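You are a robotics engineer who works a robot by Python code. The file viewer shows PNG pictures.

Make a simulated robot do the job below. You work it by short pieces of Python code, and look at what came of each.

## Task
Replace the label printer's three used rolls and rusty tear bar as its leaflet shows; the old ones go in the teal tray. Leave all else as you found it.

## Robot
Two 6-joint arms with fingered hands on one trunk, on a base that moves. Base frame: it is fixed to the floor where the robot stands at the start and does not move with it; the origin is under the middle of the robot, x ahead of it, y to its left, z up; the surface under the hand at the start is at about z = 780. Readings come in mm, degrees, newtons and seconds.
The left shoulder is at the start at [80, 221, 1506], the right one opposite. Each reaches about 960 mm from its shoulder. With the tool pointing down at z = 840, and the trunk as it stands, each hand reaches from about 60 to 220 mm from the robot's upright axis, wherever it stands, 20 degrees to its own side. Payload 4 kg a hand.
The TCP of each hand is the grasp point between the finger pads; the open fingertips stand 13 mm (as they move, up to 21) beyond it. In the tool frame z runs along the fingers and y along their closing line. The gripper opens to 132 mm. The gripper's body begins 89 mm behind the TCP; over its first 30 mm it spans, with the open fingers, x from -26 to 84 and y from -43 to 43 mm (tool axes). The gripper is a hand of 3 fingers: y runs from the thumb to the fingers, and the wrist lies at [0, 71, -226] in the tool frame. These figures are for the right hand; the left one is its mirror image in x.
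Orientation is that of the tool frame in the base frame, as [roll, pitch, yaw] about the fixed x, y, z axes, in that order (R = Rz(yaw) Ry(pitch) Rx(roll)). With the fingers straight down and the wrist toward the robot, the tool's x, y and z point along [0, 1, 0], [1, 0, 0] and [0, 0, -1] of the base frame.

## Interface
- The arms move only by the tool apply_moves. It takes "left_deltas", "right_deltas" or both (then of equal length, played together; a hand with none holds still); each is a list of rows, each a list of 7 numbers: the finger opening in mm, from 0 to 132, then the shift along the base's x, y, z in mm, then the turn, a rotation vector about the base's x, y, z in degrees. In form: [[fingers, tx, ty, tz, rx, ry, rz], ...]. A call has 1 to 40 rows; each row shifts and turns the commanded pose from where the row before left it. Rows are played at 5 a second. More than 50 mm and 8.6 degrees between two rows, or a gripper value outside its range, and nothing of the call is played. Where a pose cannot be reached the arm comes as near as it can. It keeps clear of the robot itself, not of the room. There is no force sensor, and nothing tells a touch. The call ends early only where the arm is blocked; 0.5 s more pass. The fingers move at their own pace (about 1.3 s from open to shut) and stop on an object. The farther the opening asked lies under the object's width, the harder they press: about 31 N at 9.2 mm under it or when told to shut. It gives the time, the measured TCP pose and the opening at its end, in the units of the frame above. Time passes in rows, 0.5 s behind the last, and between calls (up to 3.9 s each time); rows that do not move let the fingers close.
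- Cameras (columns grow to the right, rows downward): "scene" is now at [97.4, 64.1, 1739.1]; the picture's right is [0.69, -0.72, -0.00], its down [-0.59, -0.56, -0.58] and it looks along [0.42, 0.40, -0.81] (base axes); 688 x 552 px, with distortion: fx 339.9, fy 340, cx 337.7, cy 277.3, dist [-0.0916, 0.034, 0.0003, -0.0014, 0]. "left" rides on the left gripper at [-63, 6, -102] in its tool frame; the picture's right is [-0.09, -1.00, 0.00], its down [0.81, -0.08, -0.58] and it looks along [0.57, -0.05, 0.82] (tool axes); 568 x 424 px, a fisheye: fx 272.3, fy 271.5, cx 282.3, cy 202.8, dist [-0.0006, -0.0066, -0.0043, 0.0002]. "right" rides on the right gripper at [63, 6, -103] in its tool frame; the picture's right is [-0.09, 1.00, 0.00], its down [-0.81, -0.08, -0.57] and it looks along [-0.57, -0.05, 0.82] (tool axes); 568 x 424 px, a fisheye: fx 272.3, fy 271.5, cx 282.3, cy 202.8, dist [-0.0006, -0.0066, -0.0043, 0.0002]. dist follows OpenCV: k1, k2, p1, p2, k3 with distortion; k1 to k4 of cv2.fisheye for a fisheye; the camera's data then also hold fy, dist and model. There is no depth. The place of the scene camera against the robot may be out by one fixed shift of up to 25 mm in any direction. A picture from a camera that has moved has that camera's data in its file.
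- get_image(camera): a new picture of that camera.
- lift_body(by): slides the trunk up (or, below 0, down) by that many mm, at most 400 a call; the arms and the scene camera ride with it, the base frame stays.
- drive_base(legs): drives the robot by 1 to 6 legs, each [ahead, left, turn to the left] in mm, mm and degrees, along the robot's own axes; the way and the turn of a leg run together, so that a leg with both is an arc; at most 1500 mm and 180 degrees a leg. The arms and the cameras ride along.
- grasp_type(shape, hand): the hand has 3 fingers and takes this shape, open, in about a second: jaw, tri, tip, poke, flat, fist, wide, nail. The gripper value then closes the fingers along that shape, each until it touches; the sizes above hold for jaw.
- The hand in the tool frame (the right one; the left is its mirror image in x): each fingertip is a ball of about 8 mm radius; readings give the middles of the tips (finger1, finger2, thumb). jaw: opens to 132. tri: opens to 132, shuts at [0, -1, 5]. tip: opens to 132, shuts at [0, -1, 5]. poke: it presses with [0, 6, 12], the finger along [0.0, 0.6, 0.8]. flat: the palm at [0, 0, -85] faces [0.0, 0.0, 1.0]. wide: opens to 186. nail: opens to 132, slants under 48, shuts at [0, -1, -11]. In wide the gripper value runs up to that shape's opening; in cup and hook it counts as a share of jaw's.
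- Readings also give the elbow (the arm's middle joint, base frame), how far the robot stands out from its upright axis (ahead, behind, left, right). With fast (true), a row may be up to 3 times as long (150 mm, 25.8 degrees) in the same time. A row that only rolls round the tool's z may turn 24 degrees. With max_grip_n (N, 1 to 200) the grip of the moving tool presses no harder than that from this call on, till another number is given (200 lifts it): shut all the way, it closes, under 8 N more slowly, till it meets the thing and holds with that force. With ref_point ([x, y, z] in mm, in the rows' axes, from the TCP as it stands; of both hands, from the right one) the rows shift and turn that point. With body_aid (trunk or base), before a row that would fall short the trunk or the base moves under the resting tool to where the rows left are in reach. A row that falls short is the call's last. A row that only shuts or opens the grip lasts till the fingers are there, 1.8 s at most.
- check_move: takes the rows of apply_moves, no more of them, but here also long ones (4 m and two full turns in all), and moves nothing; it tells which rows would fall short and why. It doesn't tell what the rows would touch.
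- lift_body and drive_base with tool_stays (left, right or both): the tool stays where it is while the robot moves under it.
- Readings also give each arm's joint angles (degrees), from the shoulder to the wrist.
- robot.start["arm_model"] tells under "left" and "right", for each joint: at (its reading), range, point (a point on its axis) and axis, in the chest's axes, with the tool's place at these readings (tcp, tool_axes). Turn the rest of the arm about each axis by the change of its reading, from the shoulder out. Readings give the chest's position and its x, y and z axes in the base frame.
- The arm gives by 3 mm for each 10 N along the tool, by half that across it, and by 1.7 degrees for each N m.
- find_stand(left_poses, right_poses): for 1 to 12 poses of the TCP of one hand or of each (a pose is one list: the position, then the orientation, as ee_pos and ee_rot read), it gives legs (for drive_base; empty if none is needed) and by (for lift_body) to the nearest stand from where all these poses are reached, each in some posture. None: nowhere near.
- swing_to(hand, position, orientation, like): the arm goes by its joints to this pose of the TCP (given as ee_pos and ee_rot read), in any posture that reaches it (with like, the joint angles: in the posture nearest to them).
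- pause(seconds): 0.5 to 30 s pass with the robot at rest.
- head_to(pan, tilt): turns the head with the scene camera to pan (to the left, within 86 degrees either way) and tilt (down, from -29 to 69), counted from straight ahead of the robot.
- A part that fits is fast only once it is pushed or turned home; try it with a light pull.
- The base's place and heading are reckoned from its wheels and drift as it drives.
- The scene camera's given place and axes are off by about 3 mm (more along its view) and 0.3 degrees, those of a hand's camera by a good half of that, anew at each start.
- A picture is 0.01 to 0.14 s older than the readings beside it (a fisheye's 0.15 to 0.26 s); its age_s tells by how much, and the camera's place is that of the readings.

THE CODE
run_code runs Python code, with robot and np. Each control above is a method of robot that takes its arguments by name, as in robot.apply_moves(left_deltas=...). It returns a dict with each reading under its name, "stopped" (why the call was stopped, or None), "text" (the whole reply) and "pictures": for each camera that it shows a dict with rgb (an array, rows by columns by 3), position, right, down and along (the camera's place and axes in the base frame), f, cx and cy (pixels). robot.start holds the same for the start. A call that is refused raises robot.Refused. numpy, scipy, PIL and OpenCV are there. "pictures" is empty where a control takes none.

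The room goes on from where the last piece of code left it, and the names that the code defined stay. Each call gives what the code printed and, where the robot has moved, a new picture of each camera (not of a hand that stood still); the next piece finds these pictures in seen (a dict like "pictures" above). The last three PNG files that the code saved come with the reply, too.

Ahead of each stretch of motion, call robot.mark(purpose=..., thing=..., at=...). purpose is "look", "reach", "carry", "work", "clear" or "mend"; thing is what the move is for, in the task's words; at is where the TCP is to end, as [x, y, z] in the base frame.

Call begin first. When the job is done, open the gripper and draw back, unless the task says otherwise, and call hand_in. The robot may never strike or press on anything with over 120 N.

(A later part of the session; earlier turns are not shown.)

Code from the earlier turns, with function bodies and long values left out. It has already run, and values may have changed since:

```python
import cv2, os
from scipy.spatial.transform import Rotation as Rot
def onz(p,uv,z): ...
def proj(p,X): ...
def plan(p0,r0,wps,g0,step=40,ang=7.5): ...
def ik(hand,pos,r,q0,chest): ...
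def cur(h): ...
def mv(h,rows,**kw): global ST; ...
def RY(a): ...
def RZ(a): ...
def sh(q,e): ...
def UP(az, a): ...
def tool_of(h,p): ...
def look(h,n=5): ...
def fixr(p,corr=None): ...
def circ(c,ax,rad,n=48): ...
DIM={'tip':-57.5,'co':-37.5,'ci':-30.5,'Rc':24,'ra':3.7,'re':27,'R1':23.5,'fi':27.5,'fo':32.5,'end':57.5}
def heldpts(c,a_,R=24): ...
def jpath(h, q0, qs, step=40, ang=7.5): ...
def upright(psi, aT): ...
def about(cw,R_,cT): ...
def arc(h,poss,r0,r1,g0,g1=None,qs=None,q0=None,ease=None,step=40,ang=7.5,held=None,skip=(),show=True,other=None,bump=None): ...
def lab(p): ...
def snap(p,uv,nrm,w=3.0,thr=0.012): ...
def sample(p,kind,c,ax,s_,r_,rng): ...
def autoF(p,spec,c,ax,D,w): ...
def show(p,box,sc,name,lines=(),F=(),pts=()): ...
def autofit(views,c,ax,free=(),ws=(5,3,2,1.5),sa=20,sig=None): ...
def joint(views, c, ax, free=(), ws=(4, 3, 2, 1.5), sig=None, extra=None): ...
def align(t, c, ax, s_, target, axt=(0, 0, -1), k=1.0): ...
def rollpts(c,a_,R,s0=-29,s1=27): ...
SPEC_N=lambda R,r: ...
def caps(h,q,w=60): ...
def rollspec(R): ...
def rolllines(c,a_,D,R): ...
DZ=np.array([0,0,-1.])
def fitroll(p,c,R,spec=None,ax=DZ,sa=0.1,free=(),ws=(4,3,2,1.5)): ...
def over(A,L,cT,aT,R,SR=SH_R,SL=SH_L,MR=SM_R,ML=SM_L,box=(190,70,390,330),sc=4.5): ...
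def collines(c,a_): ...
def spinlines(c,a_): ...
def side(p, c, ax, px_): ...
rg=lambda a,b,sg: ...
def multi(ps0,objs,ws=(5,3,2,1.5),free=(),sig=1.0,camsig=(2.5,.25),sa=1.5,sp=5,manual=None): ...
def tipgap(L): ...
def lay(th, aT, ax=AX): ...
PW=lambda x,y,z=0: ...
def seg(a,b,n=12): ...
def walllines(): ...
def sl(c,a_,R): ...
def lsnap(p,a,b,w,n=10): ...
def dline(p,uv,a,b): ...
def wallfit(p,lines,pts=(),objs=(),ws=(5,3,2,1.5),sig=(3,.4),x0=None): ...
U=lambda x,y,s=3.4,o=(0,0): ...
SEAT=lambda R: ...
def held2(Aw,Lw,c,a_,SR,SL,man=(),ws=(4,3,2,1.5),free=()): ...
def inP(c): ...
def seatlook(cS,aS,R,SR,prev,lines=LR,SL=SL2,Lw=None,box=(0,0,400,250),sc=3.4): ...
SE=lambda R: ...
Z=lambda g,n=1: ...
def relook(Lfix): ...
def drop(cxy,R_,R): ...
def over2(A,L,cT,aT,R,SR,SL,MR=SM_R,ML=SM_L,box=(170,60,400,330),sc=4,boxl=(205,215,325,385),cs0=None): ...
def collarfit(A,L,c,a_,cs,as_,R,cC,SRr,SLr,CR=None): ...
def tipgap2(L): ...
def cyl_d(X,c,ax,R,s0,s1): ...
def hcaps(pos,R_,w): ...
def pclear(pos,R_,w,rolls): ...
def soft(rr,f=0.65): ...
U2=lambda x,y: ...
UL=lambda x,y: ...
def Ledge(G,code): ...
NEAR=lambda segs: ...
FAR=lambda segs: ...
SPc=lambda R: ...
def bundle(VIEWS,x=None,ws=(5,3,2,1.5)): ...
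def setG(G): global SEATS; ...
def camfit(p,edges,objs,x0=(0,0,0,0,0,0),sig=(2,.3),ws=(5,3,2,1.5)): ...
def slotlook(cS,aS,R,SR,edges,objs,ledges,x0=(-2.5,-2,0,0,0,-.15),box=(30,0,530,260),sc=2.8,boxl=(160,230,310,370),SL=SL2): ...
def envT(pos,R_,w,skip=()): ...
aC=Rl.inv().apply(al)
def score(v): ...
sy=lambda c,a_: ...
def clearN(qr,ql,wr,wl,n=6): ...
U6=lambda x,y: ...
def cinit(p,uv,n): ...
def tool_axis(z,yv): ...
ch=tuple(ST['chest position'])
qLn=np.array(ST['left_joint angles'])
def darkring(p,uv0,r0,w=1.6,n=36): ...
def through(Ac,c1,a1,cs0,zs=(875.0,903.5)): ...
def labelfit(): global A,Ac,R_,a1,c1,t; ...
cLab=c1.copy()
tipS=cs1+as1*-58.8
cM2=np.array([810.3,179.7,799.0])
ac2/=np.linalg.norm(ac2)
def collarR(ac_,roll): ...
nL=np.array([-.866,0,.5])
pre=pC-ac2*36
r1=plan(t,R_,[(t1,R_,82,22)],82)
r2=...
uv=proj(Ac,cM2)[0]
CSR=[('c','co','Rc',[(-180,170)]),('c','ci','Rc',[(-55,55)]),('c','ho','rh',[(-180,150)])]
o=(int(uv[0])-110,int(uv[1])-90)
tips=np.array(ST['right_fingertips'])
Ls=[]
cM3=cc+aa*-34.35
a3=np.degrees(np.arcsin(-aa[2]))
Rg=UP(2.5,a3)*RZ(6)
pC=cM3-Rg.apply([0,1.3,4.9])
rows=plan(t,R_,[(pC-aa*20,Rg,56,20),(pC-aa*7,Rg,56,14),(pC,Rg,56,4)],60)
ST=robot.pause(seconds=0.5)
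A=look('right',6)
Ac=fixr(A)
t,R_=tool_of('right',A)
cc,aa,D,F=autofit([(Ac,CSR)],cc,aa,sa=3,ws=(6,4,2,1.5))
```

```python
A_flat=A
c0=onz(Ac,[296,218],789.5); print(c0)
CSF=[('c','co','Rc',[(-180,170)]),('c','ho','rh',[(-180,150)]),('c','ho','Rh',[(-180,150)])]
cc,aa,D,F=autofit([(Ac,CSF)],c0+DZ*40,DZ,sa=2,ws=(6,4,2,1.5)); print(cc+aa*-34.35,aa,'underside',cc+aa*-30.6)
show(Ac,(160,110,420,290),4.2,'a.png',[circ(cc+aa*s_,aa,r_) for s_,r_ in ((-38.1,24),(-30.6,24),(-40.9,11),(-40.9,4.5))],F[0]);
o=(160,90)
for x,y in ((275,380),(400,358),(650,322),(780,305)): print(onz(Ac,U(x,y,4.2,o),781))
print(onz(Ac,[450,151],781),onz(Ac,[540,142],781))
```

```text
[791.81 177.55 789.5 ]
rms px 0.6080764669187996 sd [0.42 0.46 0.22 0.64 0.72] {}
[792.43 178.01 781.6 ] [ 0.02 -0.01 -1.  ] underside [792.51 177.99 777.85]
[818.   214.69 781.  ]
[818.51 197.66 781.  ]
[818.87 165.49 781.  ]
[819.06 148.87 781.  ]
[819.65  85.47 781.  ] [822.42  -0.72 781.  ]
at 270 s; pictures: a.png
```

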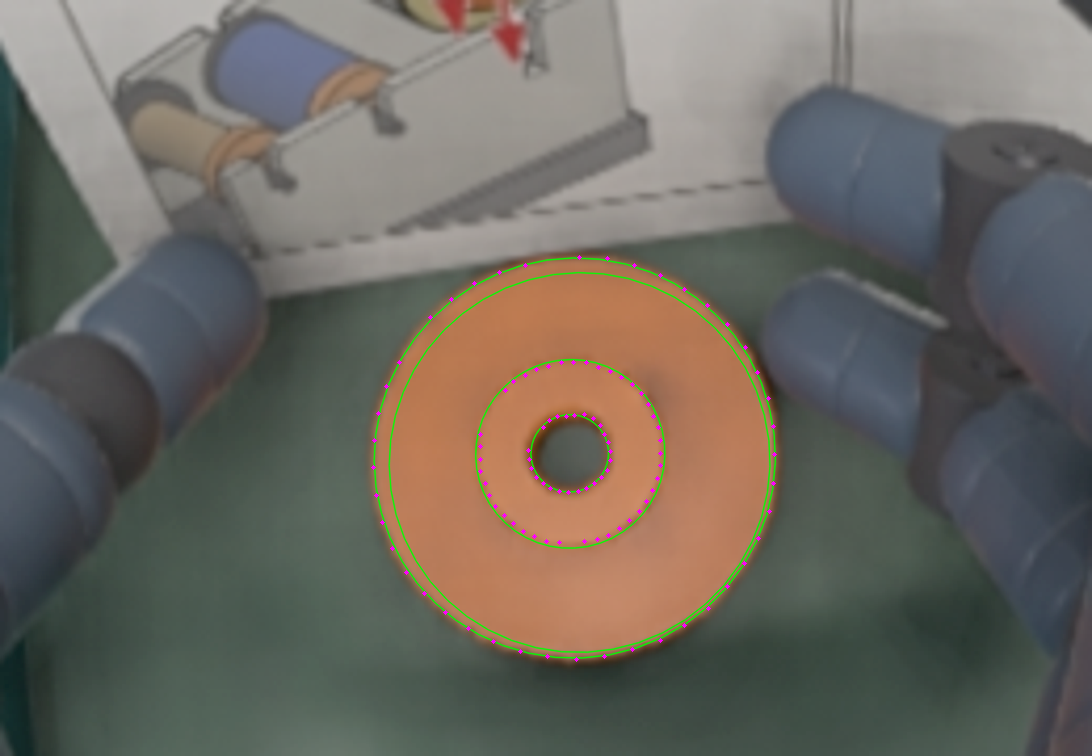

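```python
cF=np.array([792.4,178.0,783.8]); LO=np.array([818.,215,781])
t,R_=cur('right')
for az in (0,-10,-15,-20,-25,-30):
    Rd=UP(az,90); p=cF+[0,0,9]-Rd.apply([0,1.3,0]); q,e=ik('right',p,Rd,ST['right_joint angles'],ch)
    C=hcaps(p,Rd,56); dl=sorted((round(float(min((a-LO)@nL,(b-LO)@nL)-r_),1),k) for k,(a,b,r_) in C.items())[:3]
    print(az,sh(q,e),dl,round((p+Rd.apply([84,6,-89])-LO)@nL,1),envT(p,Rd,56,('table',)))
```

```text
0 [-5, 49, 0, 12, 45, -65, 74] ERR 6 [(4.5, 'cam'), (7.7, 'f1a'), (17.2, 'f1m')] -0.2 [(14, 'thm', 'trayR'), (18, 'tha', 'trayR')]
-10 [-5, 44, 0, 22, 44, -62, 85] [(6.0, 'cam'), (11.7, 'tha'), (13.1, 'f1a')] 1.6 [(15, 'thm', 'trayR'), (18, 'tha', 'trayR')]
-15 [-5, 40, 0, 29, 43, -61, 91] [(7.4, 'cam'), (9.0, 'tha'), (15.9, 'f1a')] 3.4 [(16, 'thm', 'trayR'), (19, 'tha', 'trayR')]
-20 [-5, 38, 0, 33, 42, -59, 97] [(6.3, 'tha'), (9.2, 'cam'), (13.4, 'thm')] 5.6 [(17, 'thm', 'trayR'), (20, 'tha', 'trayR')]
-25 [-6, 36, 0, 37, 41, -57, 103] [(3.7, 'tha'), (10.0, 'thm'), (11.3, 'cam')] 8.4 [(19, 'thm', 'trayR'), (22, 'tha', 'trayR')]
-30 [-6, 34, 0, 39, 39, -55, 108] [(1.2, 'tha'), (6.8, 'thm'), (13.9, 'cam')] 11.6 [(21, 'thm', 'trayR'), (24, 'tha', 'trayR')]
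at 270 s; pictures: none, as the robot has not moved
```

```python
Rd=UP(-21,90); pF=cF+[0,0,9]-Rd.apply([0,1.3,0]); hov=pF+[-2,0,24]
t,R_=cur('right')
rows,Q=arc('right',[t,t+[-12,-1,12],[786,179,826],hov],R_,Rd,56,58,ease=([0,.2,1],[0,0.02,1]),step=14,ang=8,skip=('table',))
print(robot.check_move(right_deltas=soft(rows))['text'])
```

```text
[797. 181. 813.] [-6, 13, 0, 66, 56, -45, 55] (18, 'thm', 'trayR') 
[791. 180. 820.] [-6, 13, 0, 69, 49, -49, 69] (23, 'thm', 'trayR') 
[787. 179. 824.] [-7, 15, 0, 69, 44, -54, 80] (27, 'tha', 'trayR') 
[786. 179. 826.] [-6, 19, 0, 67, 41, -58, 88] (28, 'tha', 'trayR') 
[787. 179. 825.] [-6, 23, 0, 62, 40, -61, 95] (28, 'tha', 'trayR') 
[788. 179. 821.] [-6, 28, 0, 55, 39, -63, 100] (25, 'tha', 'leaf') 
[791. 179. 817.] [-6, 34, 0, 44, 40, -64, 103] (19, 'tha', 'leaf') 
right 7 rows; ik err 0.0 env (18, 'thm', 'trayR') arms  j6 64 j7 103
every row is in reach
right fingertips at the last pose, as now bent (base frame): [[791.0, 140.0, 810.0], [769.0, 149.0, 810.0], [806.0, 212.0, 812.0]]
at 270 s; pictures: scene
```

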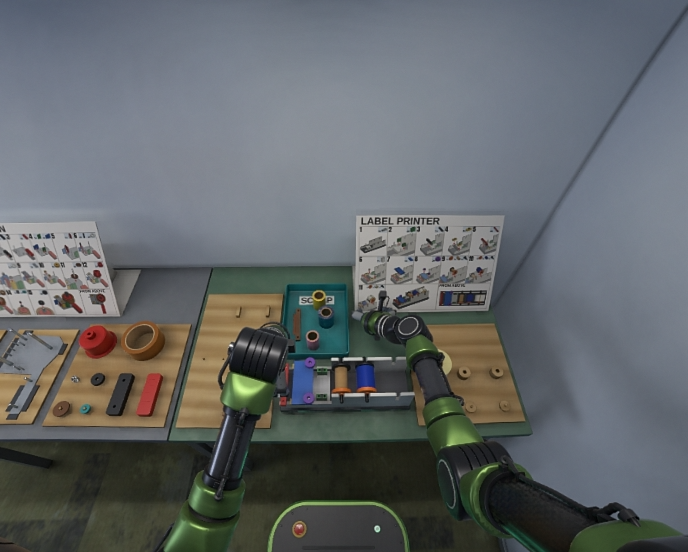

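```python
robot.mark(purpose='mend',thing='fallen orange collar of the label spindle',at=[float(x) for x in hov])
mv('right',soft(rows)); ST=robot.pause(seconds=0.5)
A=look('right',6); Ac=fixr(A); t,R_=tool_of('right',A)
CSG=[('c','co','Rc',[(-180,170)]),('c','ci','Rc',[(-55,55)]),('c','ho','rh',[(-180,150)])]
cc,aa,D,F=autofit([(Ac,CSG)],cF+DZ*34.35+[0,0,-1],DZ,sa=1,ws=(7,4,2,1.5)); print(cc+aa*-34.35,aa,'underside',cc+aa*-30.6,'in tool',R_.inv().apply(cc+aa*-34.35-t),R_.inv().apply(aa),ST['right_fingertips'])
show(Ac,(160,70,420,250),4.2,'a.png',[circ(cc+aa*s_,aa,r_) for s_,r_ in ((-38.1,24),(-30.6,24),(-40.9,11),(-40.9,4.5))],F[0]);
```

```text
right t 271.8 [792.0, 177.6, 815.3] [-179.5, 0.3, -21.3] w 56.5 q [-5.3, 33.7, 0.0, 45.1, 40.1, -64.6, 103.2]
rms px 0.36647116929188406 sd [0.32 0.28 0.26 0.41 0.41] {}
[791.31 178.   782.85] [ 0.  0. -1.] underside [791.32 178.   779.1 ] in tool [-0.52  0.1  32.58] [0.01 0.   1.  ] [[11.8, 37.0, 6.1], [-12.4, 36.1, 4.8], [-0.2, -37.2, 4.6]]
at 272 s; pictures: scene, right, a.png
```

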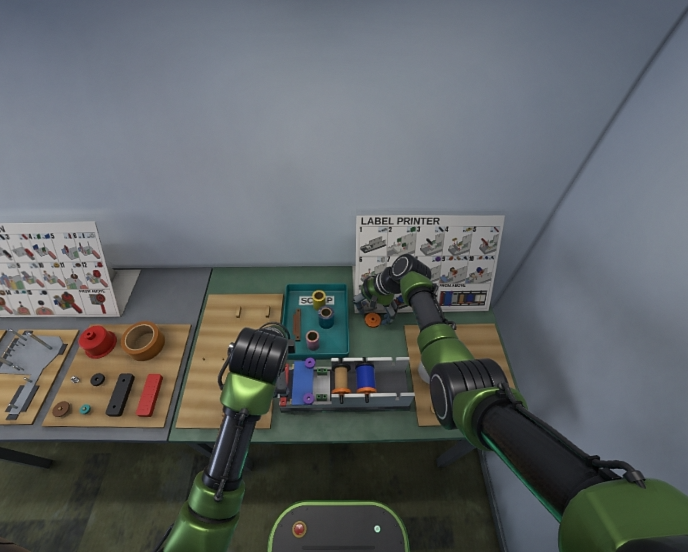

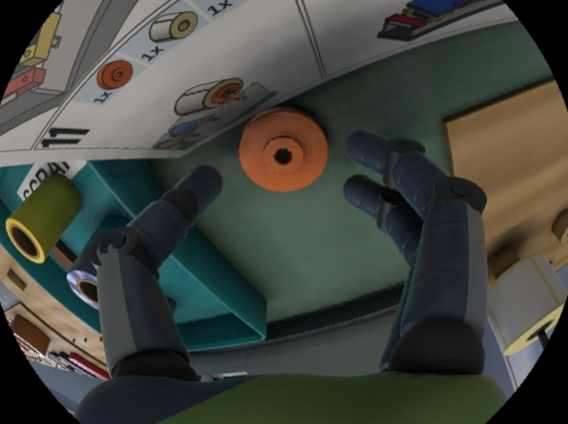

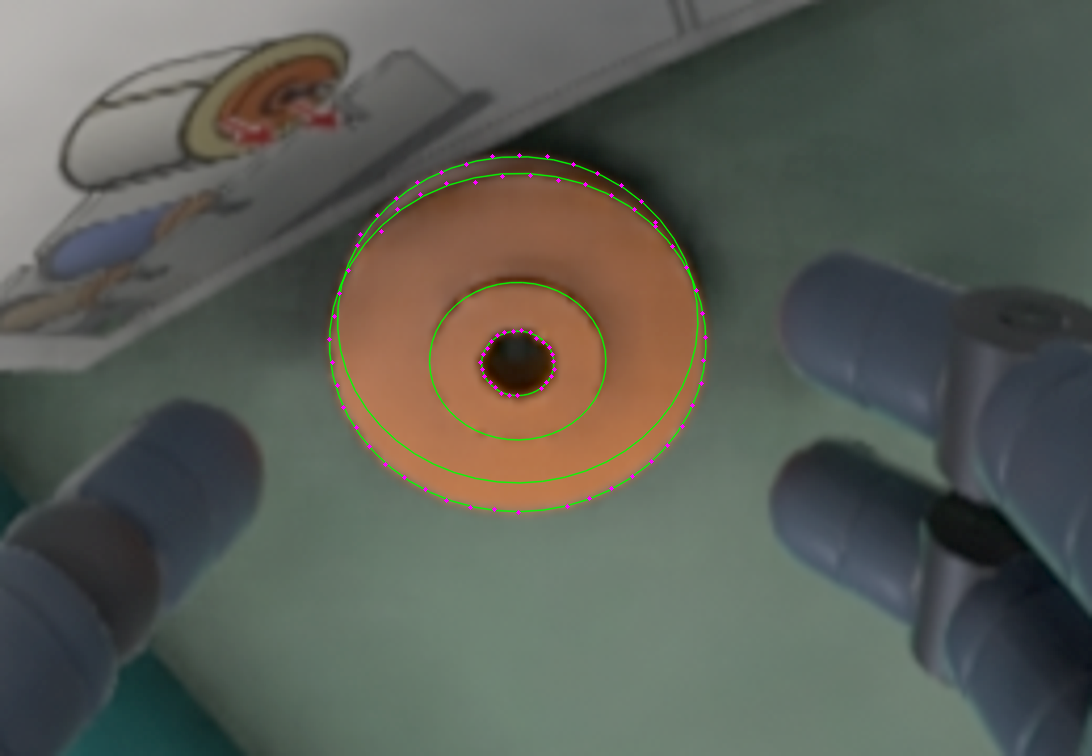

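```python
d=R_.apply([-0.5,-1.2,24.6]); print(d)
robot.mark(purpose='mend',thing='fallen orange collar of the label spindle',at=[float(x) for x in t+d])
rvv=(Rd*R_.inv()).as_rotvec(degrees=True)*[1,1,0]; print(rvv)
mv('right',[[57,d[0],d[1],d[2]+12,0,0,0],[56,0,0,-7,0,0,0],[56,0,0,-3,0,0,0],[56,0,0,-2,0,0,0]])
ST=robot.pause(seconds=0.5)
def colfit(spec=CSG,sa=2,box=(160,90,420,270),c0=None,a0=None):
    global A,Ac,t,R_,cc,aa,mT,aC
    A=look('right',6); Ac=fixr(A); t,R_=tool_of('right',A)
    a0=R_.apply(aC) if a0 is None else a0; c0=t+R_.apply(mT)+a0*34.35 if c0 is None else c0
    cc,aa,D,F=autofit([(Ac,spec)],c0,a0,sa=sa,ws=(6,4,2,1.5)); mT=R_.inv().apply(cc+aa*-34.35-t); aC=R_.inv().apply(aa)
    print('mid',cc+aa*-34.35,np.degrees(aa[:2]),'in tool',mT,np.degrees(aC[:2]),ST['right_fingertips'])
    show(Ac,box,4.2,'a.png',[circ(cc+aa*s_,aa,r_) for s_,r_ in ((-38.1,24),(-30.6,24),(-40.9,11),(-40.9,4.5))],F[0]); return F[0]
colfit(c0=cc,a0=DZ,sa=.7);
```

```text
[ -0.16   1.49 -24.59]
[-0.45 -0.3   0.  ]
right t 273.5 [792.2, 178.9, 794.5] [179.9, 0.4, -21.3] w 56.7 q [-5.6, 37.3, 0.0, 34.7, 41.8, -59.5, 98.9]
rms px 0.2967270094529532 sd [0.26 0.21 0.19 0.32 0.32] {}
mid [792.   178.84 783.8 ] [-0.1  -0.26] in tool [-1.35  2.13 11.04] [0.39 0.2 ] [[11.3, 37.5, 4.9], [-11.9, 35.7, 5.3], [-0.2, -37.2, 4.6]]
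at 274 s; pictures: scene, right, a.png
```

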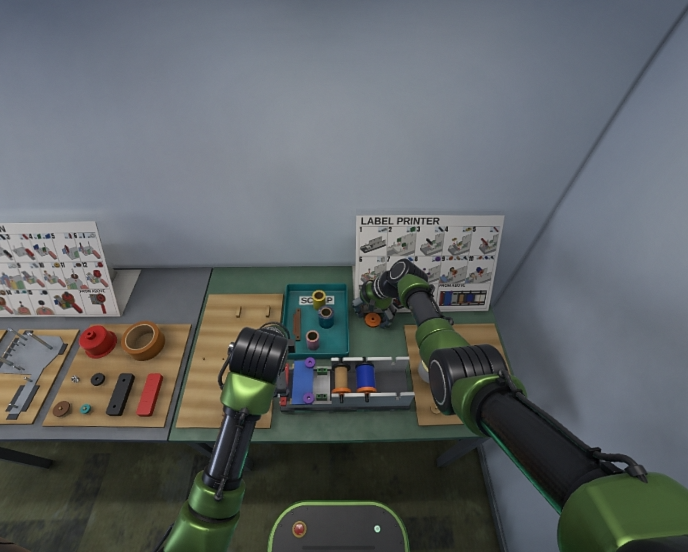

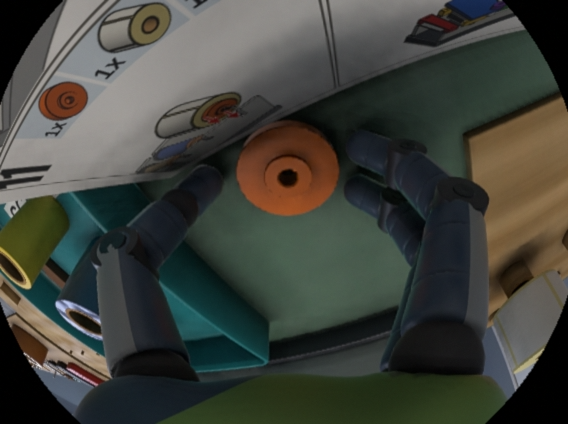

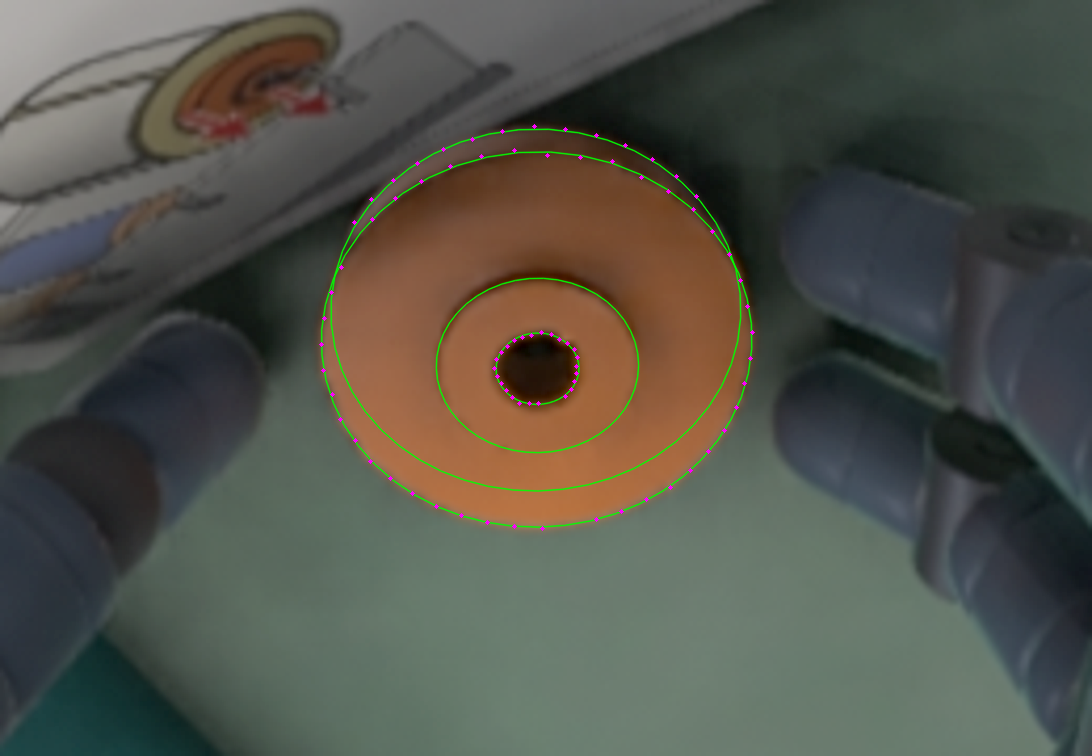

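```python
mv('right',[[46,0,0,0,0,0,0],[32,0,0,0,0,0,0]],max_grip_n=10)
ST=robot.pause(seconds=0.5)
colfit(sa=1.5);
tips=np.array(ST['right_fingertips']); Ls=[]
for k,x in enumerate(tips):
    P_=t+R_.apply(x); d_=P_-Ac['position']; Ls.append(circ(P_,d_,8.5 if k==2 else 7.7))
Ag=dict(Ac); Ag['rgb']=(255*(Ac['rgb']/255.)**0.6).astype(np.uint8); Ag.pop('_lab',None)
show(Ag,(180,100,400,240),5,'b.png',Ls);
```

```text
right t 275.1 [794.9, 178.4, 794.0] [-179.8, 0.2, -21.1] w 42.5 q [-5.5, 37.4, 0.0, 34.6, 42.1, -59.5, 98.4]
rms px 0.44654918185550874 sd [0.31 0.26 0.23 0.36 0.37] {}
mid [792.89 179.46 783.27] [0.35 0.  ] in tool [-2.35  1.47 10.64] [0.58 0.05] [[11.5, 28.1, 4.3], [-11.8, 28.2, 4.4], [0.4, -27.9, 3.3]]
at 276 s; pictures: scene, right, a.png, b.png
```

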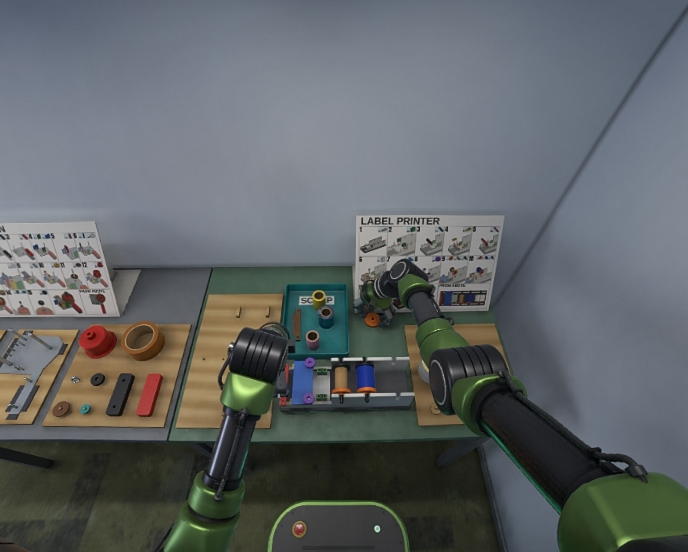

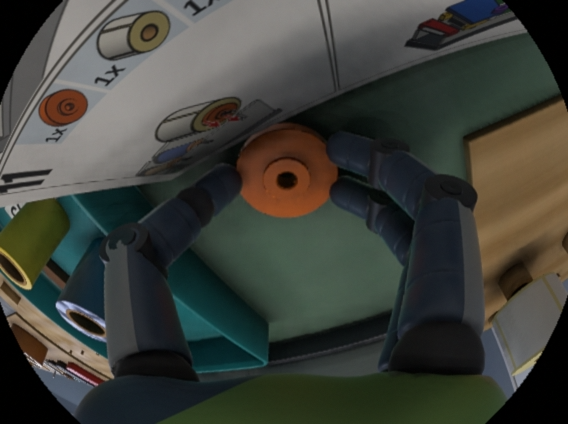

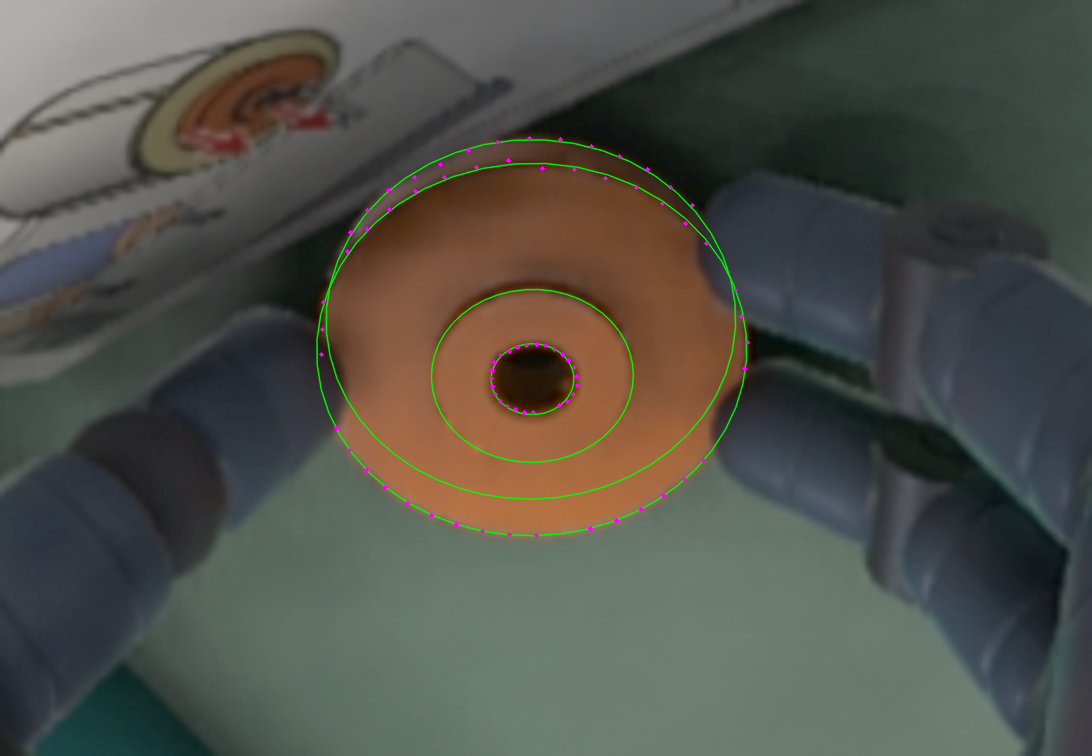

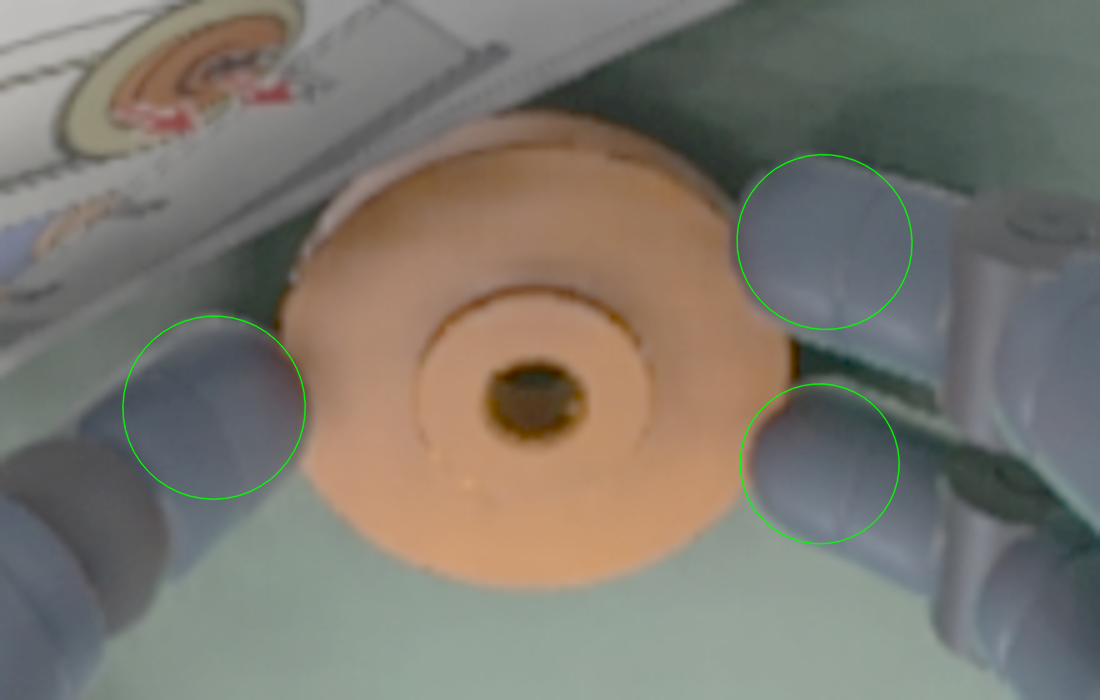

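```python
m0=mT.copy()
mv('right',[[32,0,0,4,0,0,0],[32,-2,0,4,0,0,0],[32,-2,0,3.5,0,0,0]])
ST=robot.pause(seconds=0.5)
CSH=[('c','co','Rc',[(-50,50),(130,230)]),('c','ci','Rc',[(-45,45)]),('c','ho','rh',[(-180,150)]),('c','ho','Rh',[(-50,50)])]
colfit(spec=CSG,sa=1.5); A1=A
ST=robot.pause(seconds=1.0)
colfit(spec=CSG,sa=1.5); A2=A
def flow(P,Q,box=(262,135,312,210)):
    f=lambda p: cv2.resize(p['rgb'][box[1]:box[3],box[0]:box[2]].astype(np.float32).mean(2),None,fx=1,fy=1)
    a,b=f(P),f(Q); W=np.eye(2,3,dtype=np.float32)
    _,W=cv2.findTransformECC(a,b,W,cv2.MOTION_TRANSLATION,(3,200,1e-7),None,1); return W[:,2]
print('image shift px',flow(A1,A2,(258,150,316,200)))
```

```text
right t 276.8 [788.1, 179.1, 801.1] [-179.7, 0.4, -21.2] w 41.2 q [-5.5, 34.2, 0.0, 41.7, 40.9, -62.5, 101.4]
rms px 0.4138230874339547 sd [0.3  0.25 0.24 0.34 0.36] {}
mid [786.31 181.19 791.11] [ 0.61 -1.33] in tool [-2.09  0.66 11.1 ] [1.47 1.38] [[12.2, 28.0, 3.8], [-11.8, 28.2, 4.4], [0.8, -28.6, 3.9]]
rms px 0.41329676911386354 sd [0.3  0.25 0.24 0.34 0.36] {}
mid [786.43 181.18 791.15] [ 0.67 -1.42] in tool [-2.07  0.66 11.06] [1.55 1.43] [[12.2, 28.0, 3.8], [-11.8, 28.2, 4.4], [0.8, -28.6, 3.9]]
image shift px [-0.02  0.01]
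at 278 s; pictures: scene, right, a.png
```

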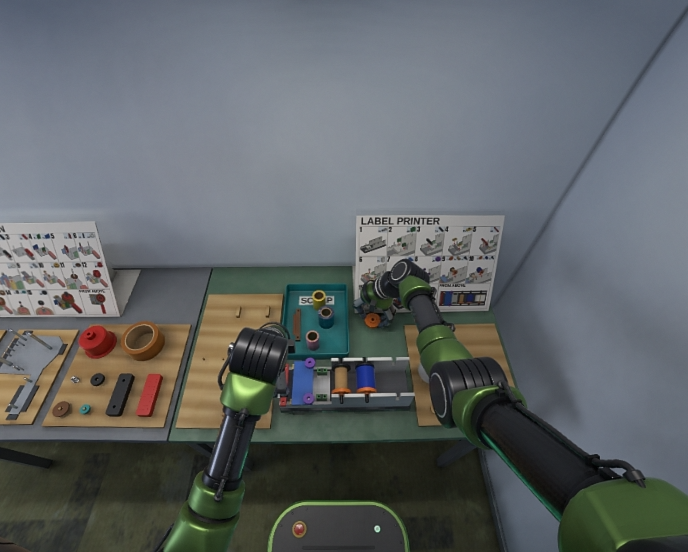

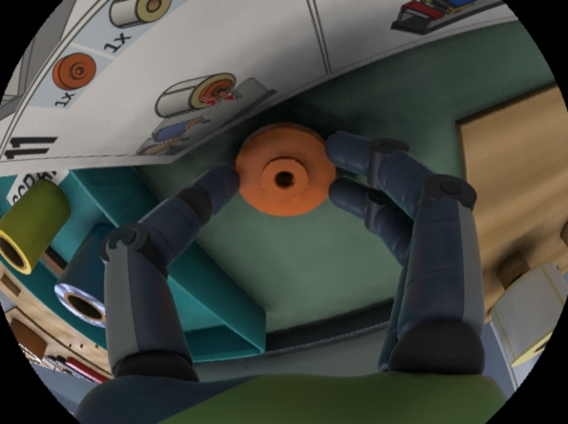

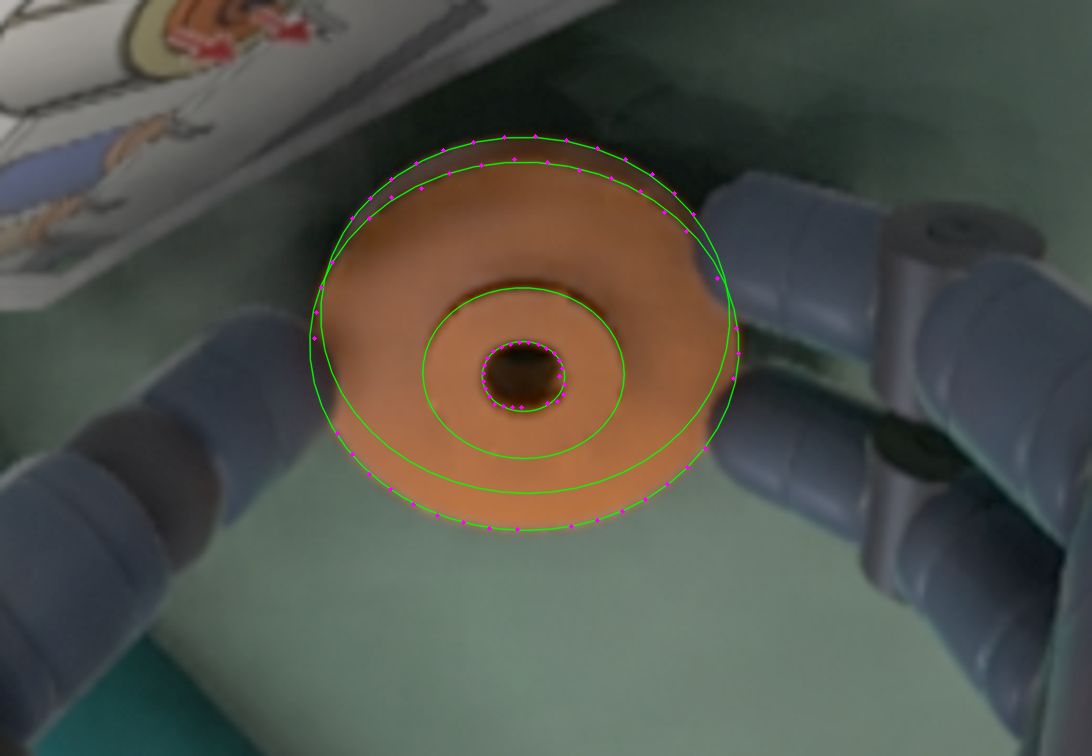

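```python
t,R_=tool_of('right',A)
def levelled(R_,aC,axt=(0,0,-1)):
    v=R_.apply(aC); w=np.cross(v,axt); return Rot.from_rotvec(w/np.linalg.norm(w)*np.arcsin(np.linalg.norm(w)))*R_
Rh_=levelled(R_,aC); uT=mT+aC*3.75
hovC=np.array([tipS[0],tipS[1],903.6+8])-Rh_.apply(uT); print(hovC,tipS)
hp=np.array([x for s_ in (-3.75,3.75) for x in circ(mT+aC*s_,aC,24,24)])
rows,Q=arc('right',[t,t+[-14,-10,8],[738,118,830],[692,76,878],[660,54,922],[634,42,933],hovC],R_,Rh_,32,held=hp,step=19,skip=('table',),other=qLn)
rows=[[32]+[x*.35 for x in rows[0][1:]],[32]+[x*.65 for x in rows[0][1:]]]+soft(rows[1:])
print(robot.check_move(right_deltas=rows)['text'])
```

```text
[614.45  33.83 926.36] [612.1   34.33 902.02]
[775. 171. 810.] [-5, 30, 0, 49, 40, -66, 104] (26, 'held', 'leaf') (220, 'upper', 'wrist')
[764. 158. 816.] [-3, 27, 0, 55, 39, -69, 105] (38, 'held', 'leaf') (232, 'upper', 'wrist')
[754. 142. 820.] [-2, 25, 0, 60, 39, -72, 105] (49, 'held', 'leaf') (242, 'fore', 'wrist')
[745. 127. 826.] [0, 23, 0, 64, 39, -74, 105] (60, 'held', 'leaf') (251, 'fore', 'wrist')
[734. 114. 833.] [1, 21, 0, 68, 39, -77, 105] (52, 'f2b', 'label') (260, 'fore', 'wrist')
[723. 103. 843.] [3, 19, 0, 73, 39, -80, 106] (41, 'f2b', 'label') (267, 'fore', 'wrist')
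[713.  93. 854.] [4, 17, 0, 77, 39, -83, 107] (30, 'f2m', 'label') (272, 'fore', 'wrist')
[702.  84. 866.] [5, 15, 0, 82, 39, -86, 107] (20, 'f2m', 'label') (277, 'fore', 'wrist')
[691.  75. 879.] [6, 14, 0, 86, 40, -89, 108] (14, 'f2a', 'label') (281, 'fore', 'wrist')
[682.  68. 893.] [8, 13, 0, 90, 40, -91, 109] (11, 'f2a', 'label') (284, 'fore', 'wrist')
[673.  62. 908.] [9, 12, 0, 93, 40, -94, 110] (19, 'held', 'label') (287, 'fore', 'wrist')
[662.  55. 921.] [10, 11, 0, 97, 41, -97, 111] (18, 'f2a', 'spindle') (291, 'fore', 'wrist')
[647.  48. 930.] [11, 9, 0, 101, 41, -99, 112] (12, 'held', 'spindle') (295, 'fore', 'wrist')
[630.  40. 933.] [12, 7, 0, 104, 42, -101, 111] (13, 'held', 'spindle') (300, 'fore', 'wrist')
[614.  34. 926.] [14, 5, 0, 105, 42, -102, 110] (20, 'held', 'spindle') (306, 'fore', 'wrist')
right 15 rows; ik err 0.0 env (11, 'f2a', 'label') arms (220, 'upper', 'wrist') j6 102 j7 112
every row is in reach
right fingertips at the last pose, as now bent (base frame): [[615.0, 1.0, 920.0], [592.0, 9.0, 921.0], [625.0, 59.0, 923.0]]
at 278 s; pictures: scene
```

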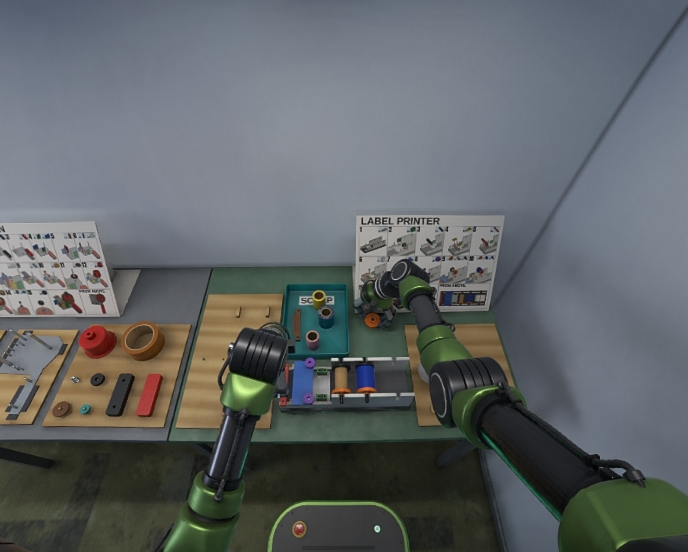

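```python
robot.mark(purpose='carry',thing='orange collar onto the label spindle',at=[float(x) for x in hovC])
mv('right',rows); ST=robot.pause(seconds=0.5)
colfit(spec=CSG,sa=1.5)
DIM['Rn']=37.5
show(Ac,(160,20,420,270),4,'b.png',rolllines(cLab,DZ,DIM,37.5)+[circ([612.1,34.33,903.3],DZ,3.7)]);
```

```text
right t 282.3 [614.7, 33.6, 926.8] [-178.7, 1.4, -21.3] w 34.9 q [14.0, 4.8, 0.0, 105.9, 42.1, -101.8, 109.9]
rms px 0.5652199461133675 sd [0.44 0.4  0.36 0.62 0.6 ] {}
mid [613.5   32.81 917.05] [-12.72 -13.81] in tool [-0.96  1.75 10.65] [-5.73 18.71] [[12.0, 24.1, 5.0], [-12.5, 23.1, 5.2], [-0.2, -23.7, 4.2]]
at 283 s; pictures: scene, right, a.png, b.png
```

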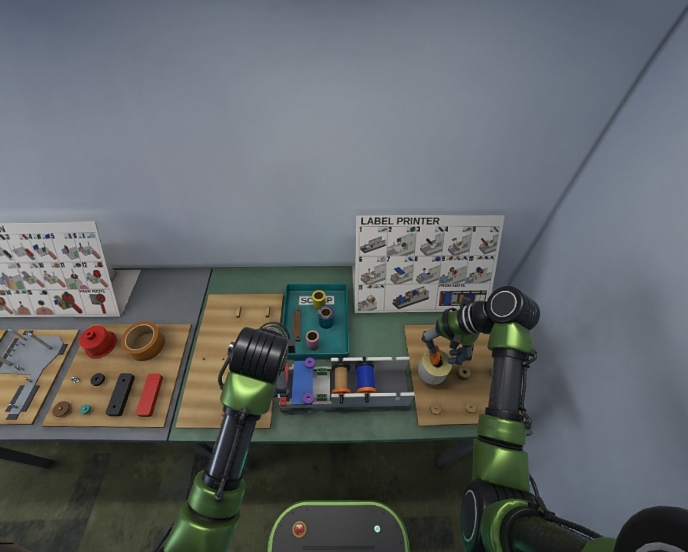

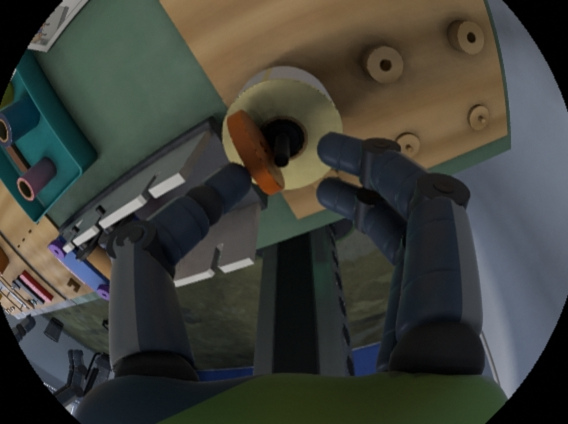

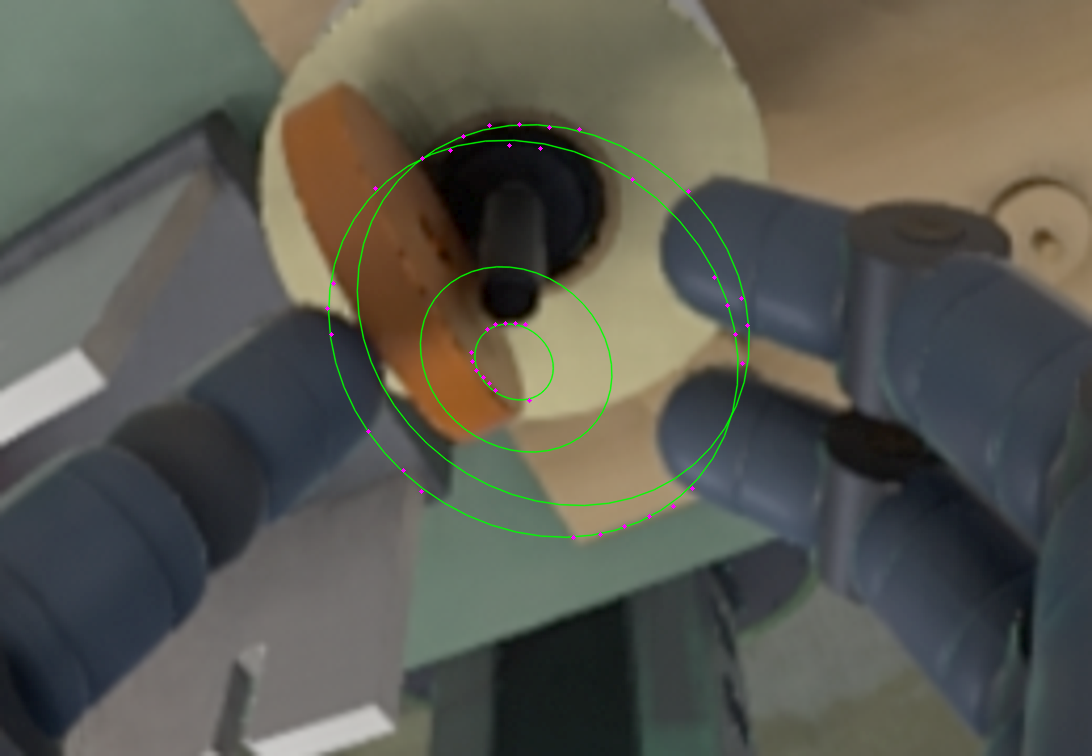

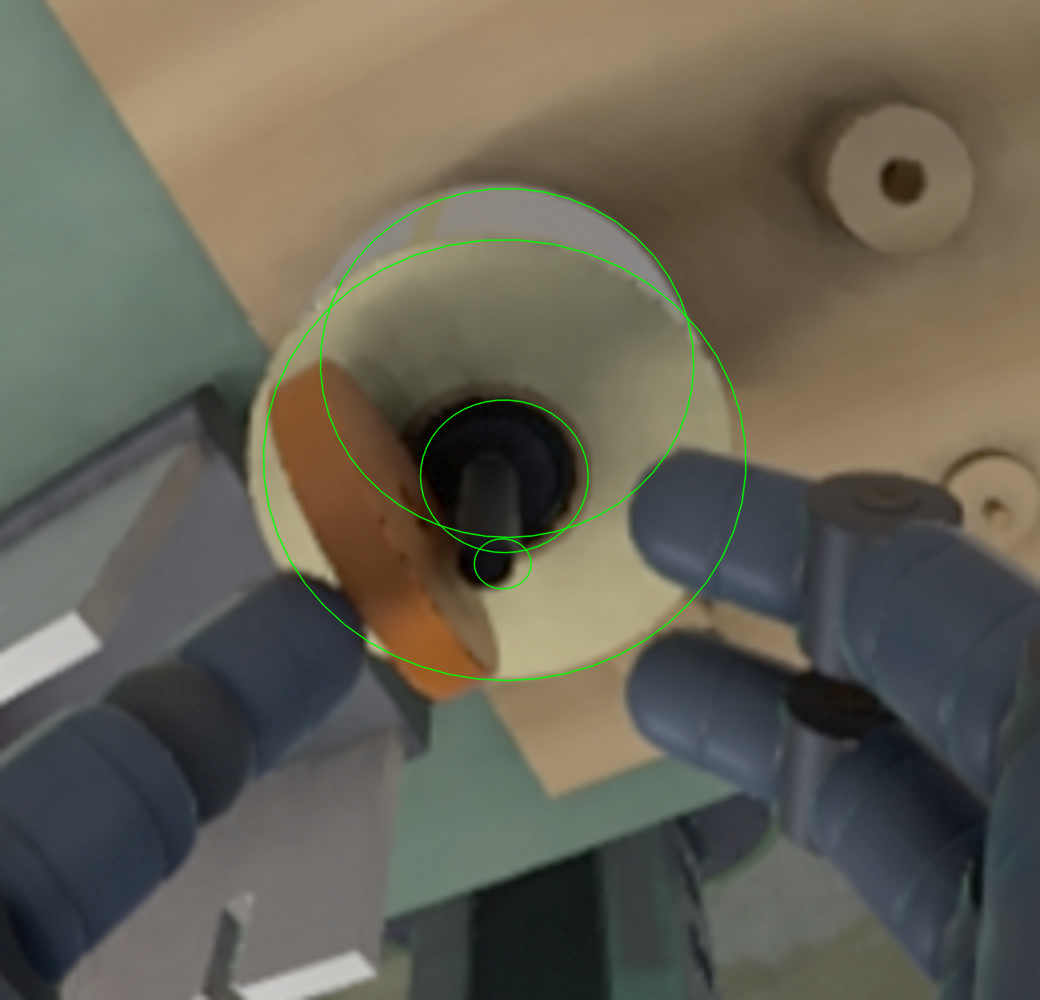

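```python
A=look('right',8); Ac=fixr(A); t,R_=tool_of('right',A); L=look('left',8); S=look('scene',8)
def gam(p,g=.65):
    q=dict(p); q['rgb']=(255*(p['rgb']/255.)**g).astype(np.uint8); q.pop('_lab',None); return q
show(gam(Ac),(200,60,380,230),6,'a.png'); show(gam(L,.8),(245,300,335,390),11,'b.png'); show(S,(405,325,475,395),13,'s.png');
```

```text
at 283 s; pictures: a.png, b.png, s.png
```

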